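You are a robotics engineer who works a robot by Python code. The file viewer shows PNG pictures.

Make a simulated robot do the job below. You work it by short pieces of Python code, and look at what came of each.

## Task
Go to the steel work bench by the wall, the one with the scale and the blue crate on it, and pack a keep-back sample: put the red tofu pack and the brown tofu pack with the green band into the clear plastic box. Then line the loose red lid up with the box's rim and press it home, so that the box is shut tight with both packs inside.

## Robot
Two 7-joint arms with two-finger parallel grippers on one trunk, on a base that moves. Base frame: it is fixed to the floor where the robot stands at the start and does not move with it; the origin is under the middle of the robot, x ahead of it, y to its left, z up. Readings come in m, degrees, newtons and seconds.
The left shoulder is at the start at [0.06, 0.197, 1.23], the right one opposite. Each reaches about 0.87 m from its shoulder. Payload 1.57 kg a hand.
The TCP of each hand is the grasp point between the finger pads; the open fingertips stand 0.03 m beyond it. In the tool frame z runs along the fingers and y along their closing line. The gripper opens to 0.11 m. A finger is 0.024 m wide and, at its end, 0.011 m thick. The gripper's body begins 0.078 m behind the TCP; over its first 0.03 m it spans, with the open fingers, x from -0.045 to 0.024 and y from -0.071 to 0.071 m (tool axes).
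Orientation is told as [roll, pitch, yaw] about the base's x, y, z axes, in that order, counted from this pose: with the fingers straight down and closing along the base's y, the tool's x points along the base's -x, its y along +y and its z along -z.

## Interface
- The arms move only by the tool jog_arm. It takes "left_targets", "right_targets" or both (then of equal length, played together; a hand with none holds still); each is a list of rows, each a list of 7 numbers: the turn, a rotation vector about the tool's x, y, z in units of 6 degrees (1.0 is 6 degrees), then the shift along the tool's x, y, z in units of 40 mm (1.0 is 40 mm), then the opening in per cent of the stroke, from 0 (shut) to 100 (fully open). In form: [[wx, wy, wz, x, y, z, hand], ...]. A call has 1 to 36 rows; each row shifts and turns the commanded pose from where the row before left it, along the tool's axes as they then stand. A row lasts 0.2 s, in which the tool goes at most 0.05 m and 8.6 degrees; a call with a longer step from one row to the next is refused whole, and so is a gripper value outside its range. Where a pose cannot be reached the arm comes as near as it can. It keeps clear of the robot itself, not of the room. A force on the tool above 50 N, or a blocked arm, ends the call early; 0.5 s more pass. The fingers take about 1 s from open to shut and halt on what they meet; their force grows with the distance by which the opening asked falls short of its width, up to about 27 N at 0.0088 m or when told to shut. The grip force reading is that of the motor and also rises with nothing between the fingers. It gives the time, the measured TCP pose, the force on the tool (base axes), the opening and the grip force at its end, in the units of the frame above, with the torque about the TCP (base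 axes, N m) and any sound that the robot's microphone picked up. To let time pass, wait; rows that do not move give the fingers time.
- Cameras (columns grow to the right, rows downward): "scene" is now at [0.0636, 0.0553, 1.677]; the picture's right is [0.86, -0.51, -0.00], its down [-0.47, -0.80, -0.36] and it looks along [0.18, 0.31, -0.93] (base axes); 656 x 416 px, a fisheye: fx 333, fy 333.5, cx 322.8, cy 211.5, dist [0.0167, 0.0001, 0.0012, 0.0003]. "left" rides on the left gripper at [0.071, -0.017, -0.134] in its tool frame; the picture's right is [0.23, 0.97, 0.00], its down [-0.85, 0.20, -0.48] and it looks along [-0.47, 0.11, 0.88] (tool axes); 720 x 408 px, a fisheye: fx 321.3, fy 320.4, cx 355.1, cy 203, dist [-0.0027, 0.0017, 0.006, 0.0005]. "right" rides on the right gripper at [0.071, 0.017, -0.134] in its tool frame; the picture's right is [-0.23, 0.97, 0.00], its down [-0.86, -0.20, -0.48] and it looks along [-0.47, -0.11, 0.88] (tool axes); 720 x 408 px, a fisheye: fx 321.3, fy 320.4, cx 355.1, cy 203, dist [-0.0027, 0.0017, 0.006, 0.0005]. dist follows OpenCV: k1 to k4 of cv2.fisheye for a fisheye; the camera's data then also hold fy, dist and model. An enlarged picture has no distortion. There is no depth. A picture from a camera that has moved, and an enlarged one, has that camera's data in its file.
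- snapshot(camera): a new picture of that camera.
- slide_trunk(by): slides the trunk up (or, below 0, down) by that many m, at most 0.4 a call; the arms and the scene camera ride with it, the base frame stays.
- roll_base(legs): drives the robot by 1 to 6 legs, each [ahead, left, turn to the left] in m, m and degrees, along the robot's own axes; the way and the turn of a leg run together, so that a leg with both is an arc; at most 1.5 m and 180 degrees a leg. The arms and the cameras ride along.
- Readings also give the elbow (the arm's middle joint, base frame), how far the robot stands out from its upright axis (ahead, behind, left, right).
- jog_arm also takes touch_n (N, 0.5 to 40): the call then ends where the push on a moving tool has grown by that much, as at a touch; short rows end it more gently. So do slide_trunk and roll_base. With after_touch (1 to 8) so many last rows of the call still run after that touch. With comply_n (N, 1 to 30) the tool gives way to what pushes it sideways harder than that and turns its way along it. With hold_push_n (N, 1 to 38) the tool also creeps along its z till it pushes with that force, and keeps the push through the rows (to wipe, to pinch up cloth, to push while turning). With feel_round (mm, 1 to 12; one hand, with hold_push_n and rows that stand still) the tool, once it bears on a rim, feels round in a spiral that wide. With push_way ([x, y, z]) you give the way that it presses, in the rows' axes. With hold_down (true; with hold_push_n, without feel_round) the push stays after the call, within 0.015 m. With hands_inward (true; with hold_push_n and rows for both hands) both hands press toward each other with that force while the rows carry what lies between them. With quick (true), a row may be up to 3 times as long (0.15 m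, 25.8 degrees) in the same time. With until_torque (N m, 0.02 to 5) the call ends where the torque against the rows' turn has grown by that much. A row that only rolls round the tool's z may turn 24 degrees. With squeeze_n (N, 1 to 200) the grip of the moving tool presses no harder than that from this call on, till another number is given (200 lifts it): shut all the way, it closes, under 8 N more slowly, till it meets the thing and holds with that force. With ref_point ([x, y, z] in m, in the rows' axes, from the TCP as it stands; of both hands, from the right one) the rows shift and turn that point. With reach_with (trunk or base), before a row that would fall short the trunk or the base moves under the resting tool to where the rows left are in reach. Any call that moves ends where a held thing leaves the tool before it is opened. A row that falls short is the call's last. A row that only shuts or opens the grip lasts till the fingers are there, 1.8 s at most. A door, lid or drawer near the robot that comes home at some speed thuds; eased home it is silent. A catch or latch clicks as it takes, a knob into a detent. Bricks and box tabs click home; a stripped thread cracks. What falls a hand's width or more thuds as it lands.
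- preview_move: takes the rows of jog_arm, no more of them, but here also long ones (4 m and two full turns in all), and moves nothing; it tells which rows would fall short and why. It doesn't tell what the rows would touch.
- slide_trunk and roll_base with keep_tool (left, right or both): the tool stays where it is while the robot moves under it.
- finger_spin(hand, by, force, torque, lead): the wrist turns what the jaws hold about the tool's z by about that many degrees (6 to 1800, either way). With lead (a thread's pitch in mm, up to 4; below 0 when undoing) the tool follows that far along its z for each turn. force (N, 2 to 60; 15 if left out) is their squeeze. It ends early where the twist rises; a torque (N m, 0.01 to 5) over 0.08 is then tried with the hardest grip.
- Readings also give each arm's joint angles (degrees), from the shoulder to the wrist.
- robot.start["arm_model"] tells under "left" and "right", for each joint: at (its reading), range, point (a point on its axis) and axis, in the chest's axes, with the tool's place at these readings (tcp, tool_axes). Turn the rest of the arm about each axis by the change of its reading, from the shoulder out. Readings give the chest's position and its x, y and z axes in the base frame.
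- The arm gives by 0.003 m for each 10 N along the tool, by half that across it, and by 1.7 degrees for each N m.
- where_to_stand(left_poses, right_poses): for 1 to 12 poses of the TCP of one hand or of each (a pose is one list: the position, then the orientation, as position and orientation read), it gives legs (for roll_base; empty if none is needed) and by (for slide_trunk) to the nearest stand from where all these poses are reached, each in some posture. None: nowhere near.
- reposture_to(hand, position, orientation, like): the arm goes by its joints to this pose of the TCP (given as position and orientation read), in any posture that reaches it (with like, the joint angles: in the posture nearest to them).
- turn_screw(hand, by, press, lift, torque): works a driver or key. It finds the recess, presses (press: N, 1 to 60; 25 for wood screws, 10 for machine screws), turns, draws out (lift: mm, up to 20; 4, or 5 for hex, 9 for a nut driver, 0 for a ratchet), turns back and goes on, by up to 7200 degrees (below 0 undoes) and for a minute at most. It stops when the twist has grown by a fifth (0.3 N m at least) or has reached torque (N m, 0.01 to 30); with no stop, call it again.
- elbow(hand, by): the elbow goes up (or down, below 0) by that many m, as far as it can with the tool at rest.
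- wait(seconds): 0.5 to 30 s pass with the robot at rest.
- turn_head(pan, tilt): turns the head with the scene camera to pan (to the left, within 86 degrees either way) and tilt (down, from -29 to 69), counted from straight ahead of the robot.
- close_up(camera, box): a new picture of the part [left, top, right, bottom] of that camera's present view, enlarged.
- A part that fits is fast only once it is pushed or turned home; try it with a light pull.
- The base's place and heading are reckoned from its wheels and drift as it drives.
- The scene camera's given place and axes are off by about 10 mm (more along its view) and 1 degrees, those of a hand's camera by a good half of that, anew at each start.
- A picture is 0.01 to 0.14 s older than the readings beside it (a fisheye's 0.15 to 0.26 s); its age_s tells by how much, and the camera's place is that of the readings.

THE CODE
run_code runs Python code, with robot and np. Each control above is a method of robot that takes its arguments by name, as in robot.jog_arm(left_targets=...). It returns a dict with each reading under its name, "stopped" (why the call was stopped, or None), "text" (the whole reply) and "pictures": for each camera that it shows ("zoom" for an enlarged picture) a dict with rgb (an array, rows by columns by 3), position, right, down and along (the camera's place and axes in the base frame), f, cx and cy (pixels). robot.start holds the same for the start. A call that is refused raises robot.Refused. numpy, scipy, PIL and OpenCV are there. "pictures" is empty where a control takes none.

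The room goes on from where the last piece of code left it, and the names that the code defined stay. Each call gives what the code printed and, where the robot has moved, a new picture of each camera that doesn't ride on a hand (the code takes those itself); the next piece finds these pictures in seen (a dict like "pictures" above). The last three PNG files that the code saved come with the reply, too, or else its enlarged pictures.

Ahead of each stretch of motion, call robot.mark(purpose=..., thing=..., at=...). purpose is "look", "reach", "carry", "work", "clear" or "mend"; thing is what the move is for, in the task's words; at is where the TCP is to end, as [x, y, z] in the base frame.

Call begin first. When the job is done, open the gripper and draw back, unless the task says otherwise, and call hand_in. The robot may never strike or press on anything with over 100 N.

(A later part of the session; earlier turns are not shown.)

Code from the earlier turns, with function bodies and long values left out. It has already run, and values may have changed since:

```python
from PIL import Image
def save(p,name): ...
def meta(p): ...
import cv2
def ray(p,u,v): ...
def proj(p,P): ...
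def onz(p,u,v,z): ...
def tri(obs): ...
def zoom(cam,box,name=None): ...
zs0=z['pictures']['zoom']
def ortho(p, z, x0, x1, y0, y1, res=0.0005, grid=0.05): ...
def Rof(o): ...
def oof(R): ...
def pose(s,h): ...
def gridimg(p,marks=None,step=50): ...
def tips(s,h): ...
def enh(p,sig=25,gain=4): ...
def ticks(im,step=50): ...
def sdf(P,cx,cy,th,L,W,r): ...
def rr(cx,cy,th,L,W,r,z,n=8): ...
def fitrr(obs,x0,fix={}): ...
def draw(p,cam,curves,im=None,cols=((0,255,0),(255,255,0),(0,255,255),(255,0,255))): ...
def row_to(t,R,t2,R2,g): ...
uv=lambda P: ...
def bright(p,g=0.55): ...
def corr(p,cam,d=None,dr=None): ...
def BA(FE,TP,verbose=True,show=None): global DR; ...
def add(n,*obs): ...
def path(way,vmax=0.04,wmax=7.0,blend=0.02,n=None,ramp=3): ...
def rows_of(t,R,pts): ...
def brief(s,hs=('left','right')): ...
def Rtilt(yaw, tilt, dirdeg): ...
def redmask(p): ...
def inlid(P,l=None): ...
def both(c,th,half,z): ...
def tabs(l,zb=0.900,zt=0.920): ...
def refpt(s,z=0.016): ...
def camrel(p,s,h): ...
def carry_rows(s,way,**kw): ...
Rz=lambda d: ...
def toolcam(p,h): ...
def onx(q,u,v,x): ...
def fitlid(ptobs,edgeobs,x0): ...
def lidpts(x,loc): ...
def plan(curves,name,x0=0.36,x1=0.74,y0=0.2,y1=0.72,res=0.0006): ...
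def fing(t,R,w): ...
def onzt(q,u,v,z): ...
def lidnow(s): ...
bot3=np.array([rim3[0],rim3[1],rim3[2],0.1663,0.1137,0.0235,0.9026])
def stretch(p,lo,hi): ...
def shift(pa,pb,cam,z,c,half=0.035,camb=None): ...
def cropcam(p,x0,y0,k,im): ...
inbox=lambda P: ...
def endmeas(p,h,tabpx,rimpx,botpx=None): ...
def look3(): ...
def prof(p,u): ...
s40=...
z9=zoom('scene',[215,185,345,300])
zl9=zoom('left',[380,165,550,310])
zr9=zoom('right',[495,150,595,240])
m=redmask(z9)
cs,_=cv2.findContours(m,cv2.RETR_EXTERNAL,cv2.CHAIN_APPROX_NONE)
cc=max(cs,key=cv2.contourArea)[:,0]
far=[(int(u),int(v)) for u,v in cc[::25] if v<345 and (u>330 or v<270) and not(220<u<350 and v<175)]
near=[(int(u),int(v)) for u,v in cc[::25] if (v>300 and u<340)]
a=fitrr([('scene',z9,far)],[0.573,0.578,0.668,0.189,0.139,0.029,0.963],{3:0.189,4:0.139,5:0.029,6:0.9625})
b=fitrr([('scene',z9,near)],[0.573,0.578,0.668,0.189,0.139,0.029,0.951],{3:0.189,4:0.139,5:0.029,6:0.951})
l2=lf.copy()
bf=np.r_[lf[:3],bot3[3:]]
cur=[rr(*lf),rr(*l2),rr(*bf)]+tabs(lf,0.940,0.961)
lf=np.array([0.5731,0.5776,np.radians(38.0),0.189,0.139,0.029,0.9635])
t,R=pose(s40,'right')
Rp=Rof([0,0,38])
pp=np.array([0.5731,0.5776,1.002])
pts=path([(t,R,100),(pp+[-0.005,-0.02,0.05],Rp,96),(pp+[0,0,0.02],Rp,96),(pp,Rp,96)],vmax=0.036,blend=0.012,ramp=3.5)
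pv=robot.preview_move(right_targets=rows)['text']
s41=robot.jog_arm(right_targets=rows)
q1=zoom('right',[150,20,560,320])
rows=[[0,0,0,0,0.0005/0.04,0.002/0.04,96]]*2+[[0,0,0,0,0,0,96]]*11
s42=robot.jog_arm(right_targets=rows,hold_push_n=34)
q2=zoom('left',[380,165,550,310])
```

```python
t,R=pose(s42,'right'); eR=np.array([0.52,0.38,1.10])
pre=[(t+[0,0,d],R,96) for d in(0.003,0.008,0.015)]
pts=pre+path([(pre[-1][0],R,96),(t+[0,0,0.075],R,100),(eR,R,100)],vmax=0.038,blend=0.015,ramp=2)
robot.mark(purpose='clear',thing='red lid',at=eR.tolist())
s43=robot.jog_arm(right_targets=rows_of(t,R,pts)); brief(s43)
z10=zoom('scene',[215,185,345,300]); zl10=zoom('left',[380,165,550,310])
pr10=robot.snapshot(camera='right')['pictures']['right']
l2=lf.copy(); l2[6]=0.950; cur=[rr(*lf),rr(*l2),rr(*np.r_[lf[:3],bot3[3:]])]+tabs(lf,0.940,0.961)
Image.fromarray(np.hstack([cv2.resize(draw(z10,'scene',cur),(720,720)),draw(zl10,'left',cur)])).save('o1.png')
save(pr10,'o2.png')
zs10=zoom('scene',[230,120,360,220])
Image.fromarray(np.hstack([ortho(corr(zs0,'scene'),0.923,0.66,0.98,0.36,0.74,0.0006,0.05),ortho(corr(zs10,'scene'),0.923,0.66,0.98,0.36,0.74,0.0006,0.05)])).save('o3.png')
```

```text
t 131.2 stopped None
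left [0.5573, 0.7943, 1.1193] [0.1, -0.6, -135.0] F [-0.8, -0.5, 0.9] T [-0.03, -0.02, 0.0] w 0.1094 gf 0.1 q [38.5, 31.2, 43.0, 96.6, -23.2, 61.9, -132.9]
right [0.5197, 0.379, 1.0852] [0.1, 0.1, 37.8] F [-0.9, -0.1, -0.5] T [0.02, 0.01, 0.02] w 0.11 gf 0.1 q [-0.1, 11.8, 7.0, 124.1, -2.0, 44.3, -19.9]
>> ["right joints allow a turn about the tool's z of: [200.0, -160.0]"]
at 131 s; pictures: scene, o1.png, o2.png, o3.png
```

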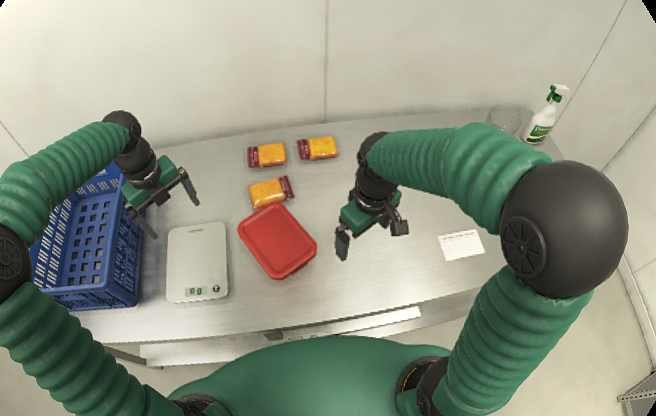

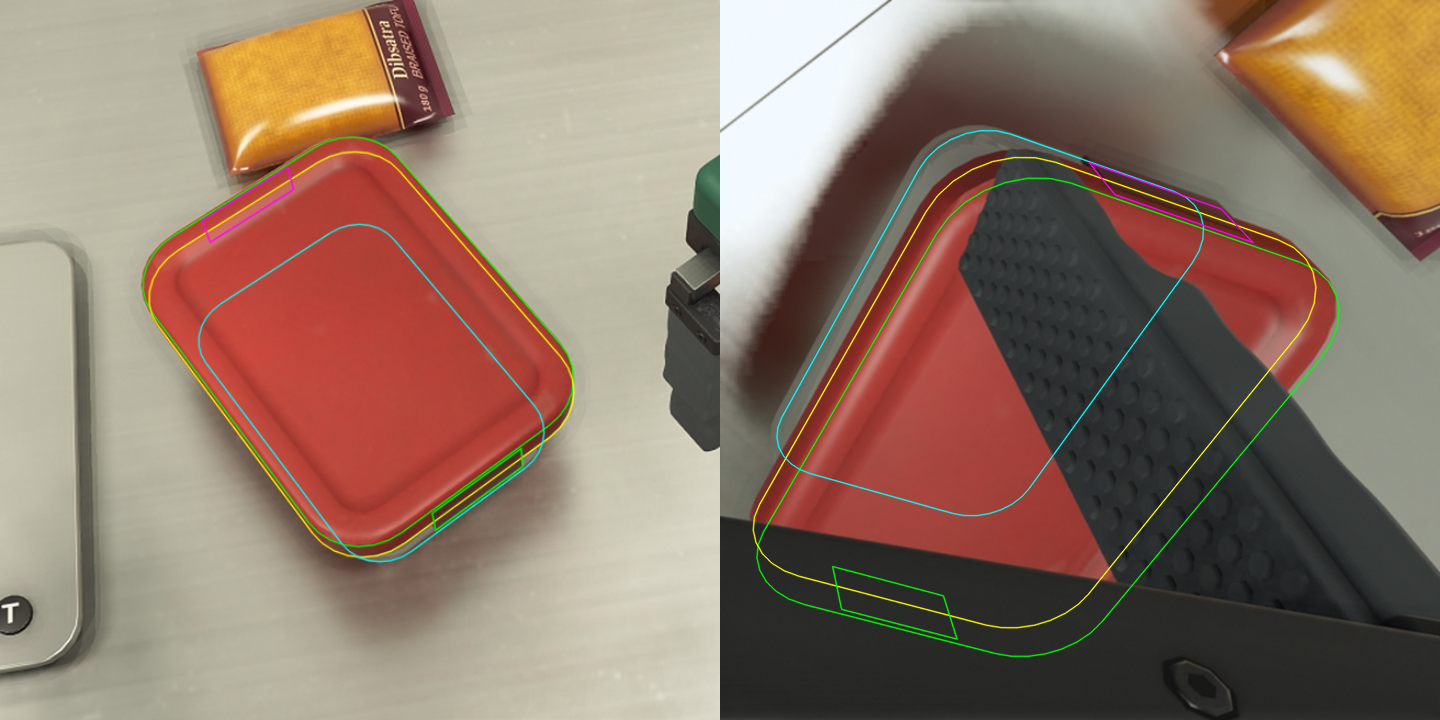

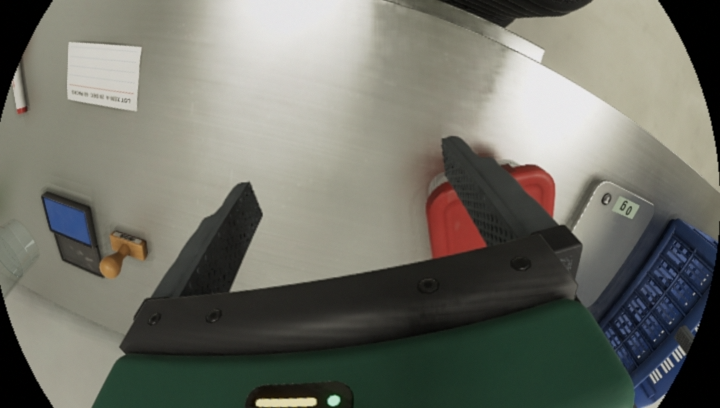

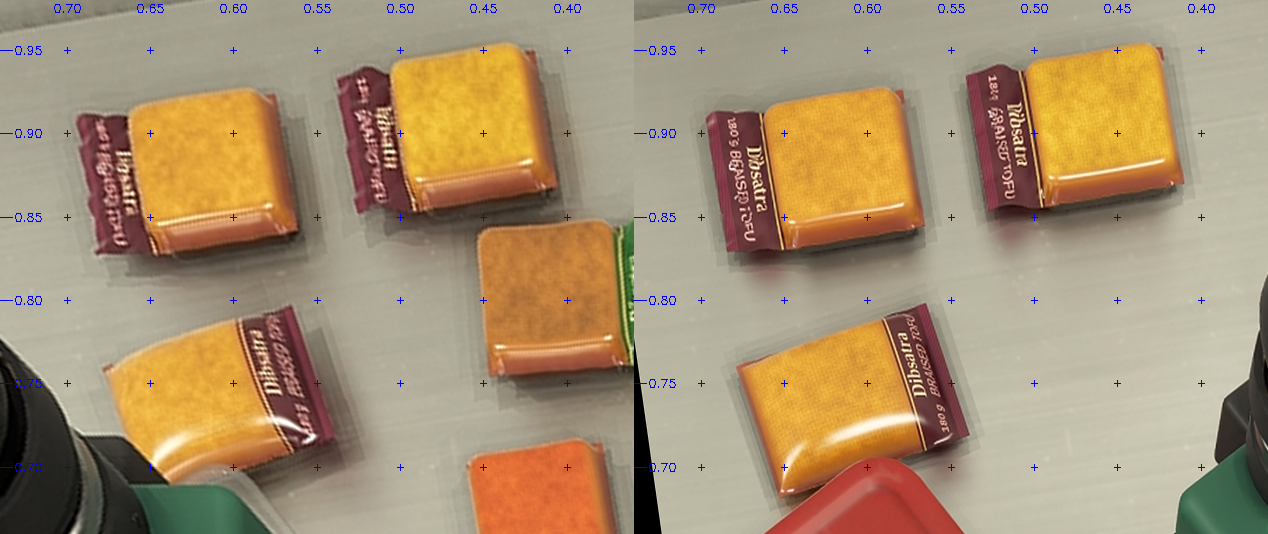

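Request:
hand_in()

```text
Handed in.
```

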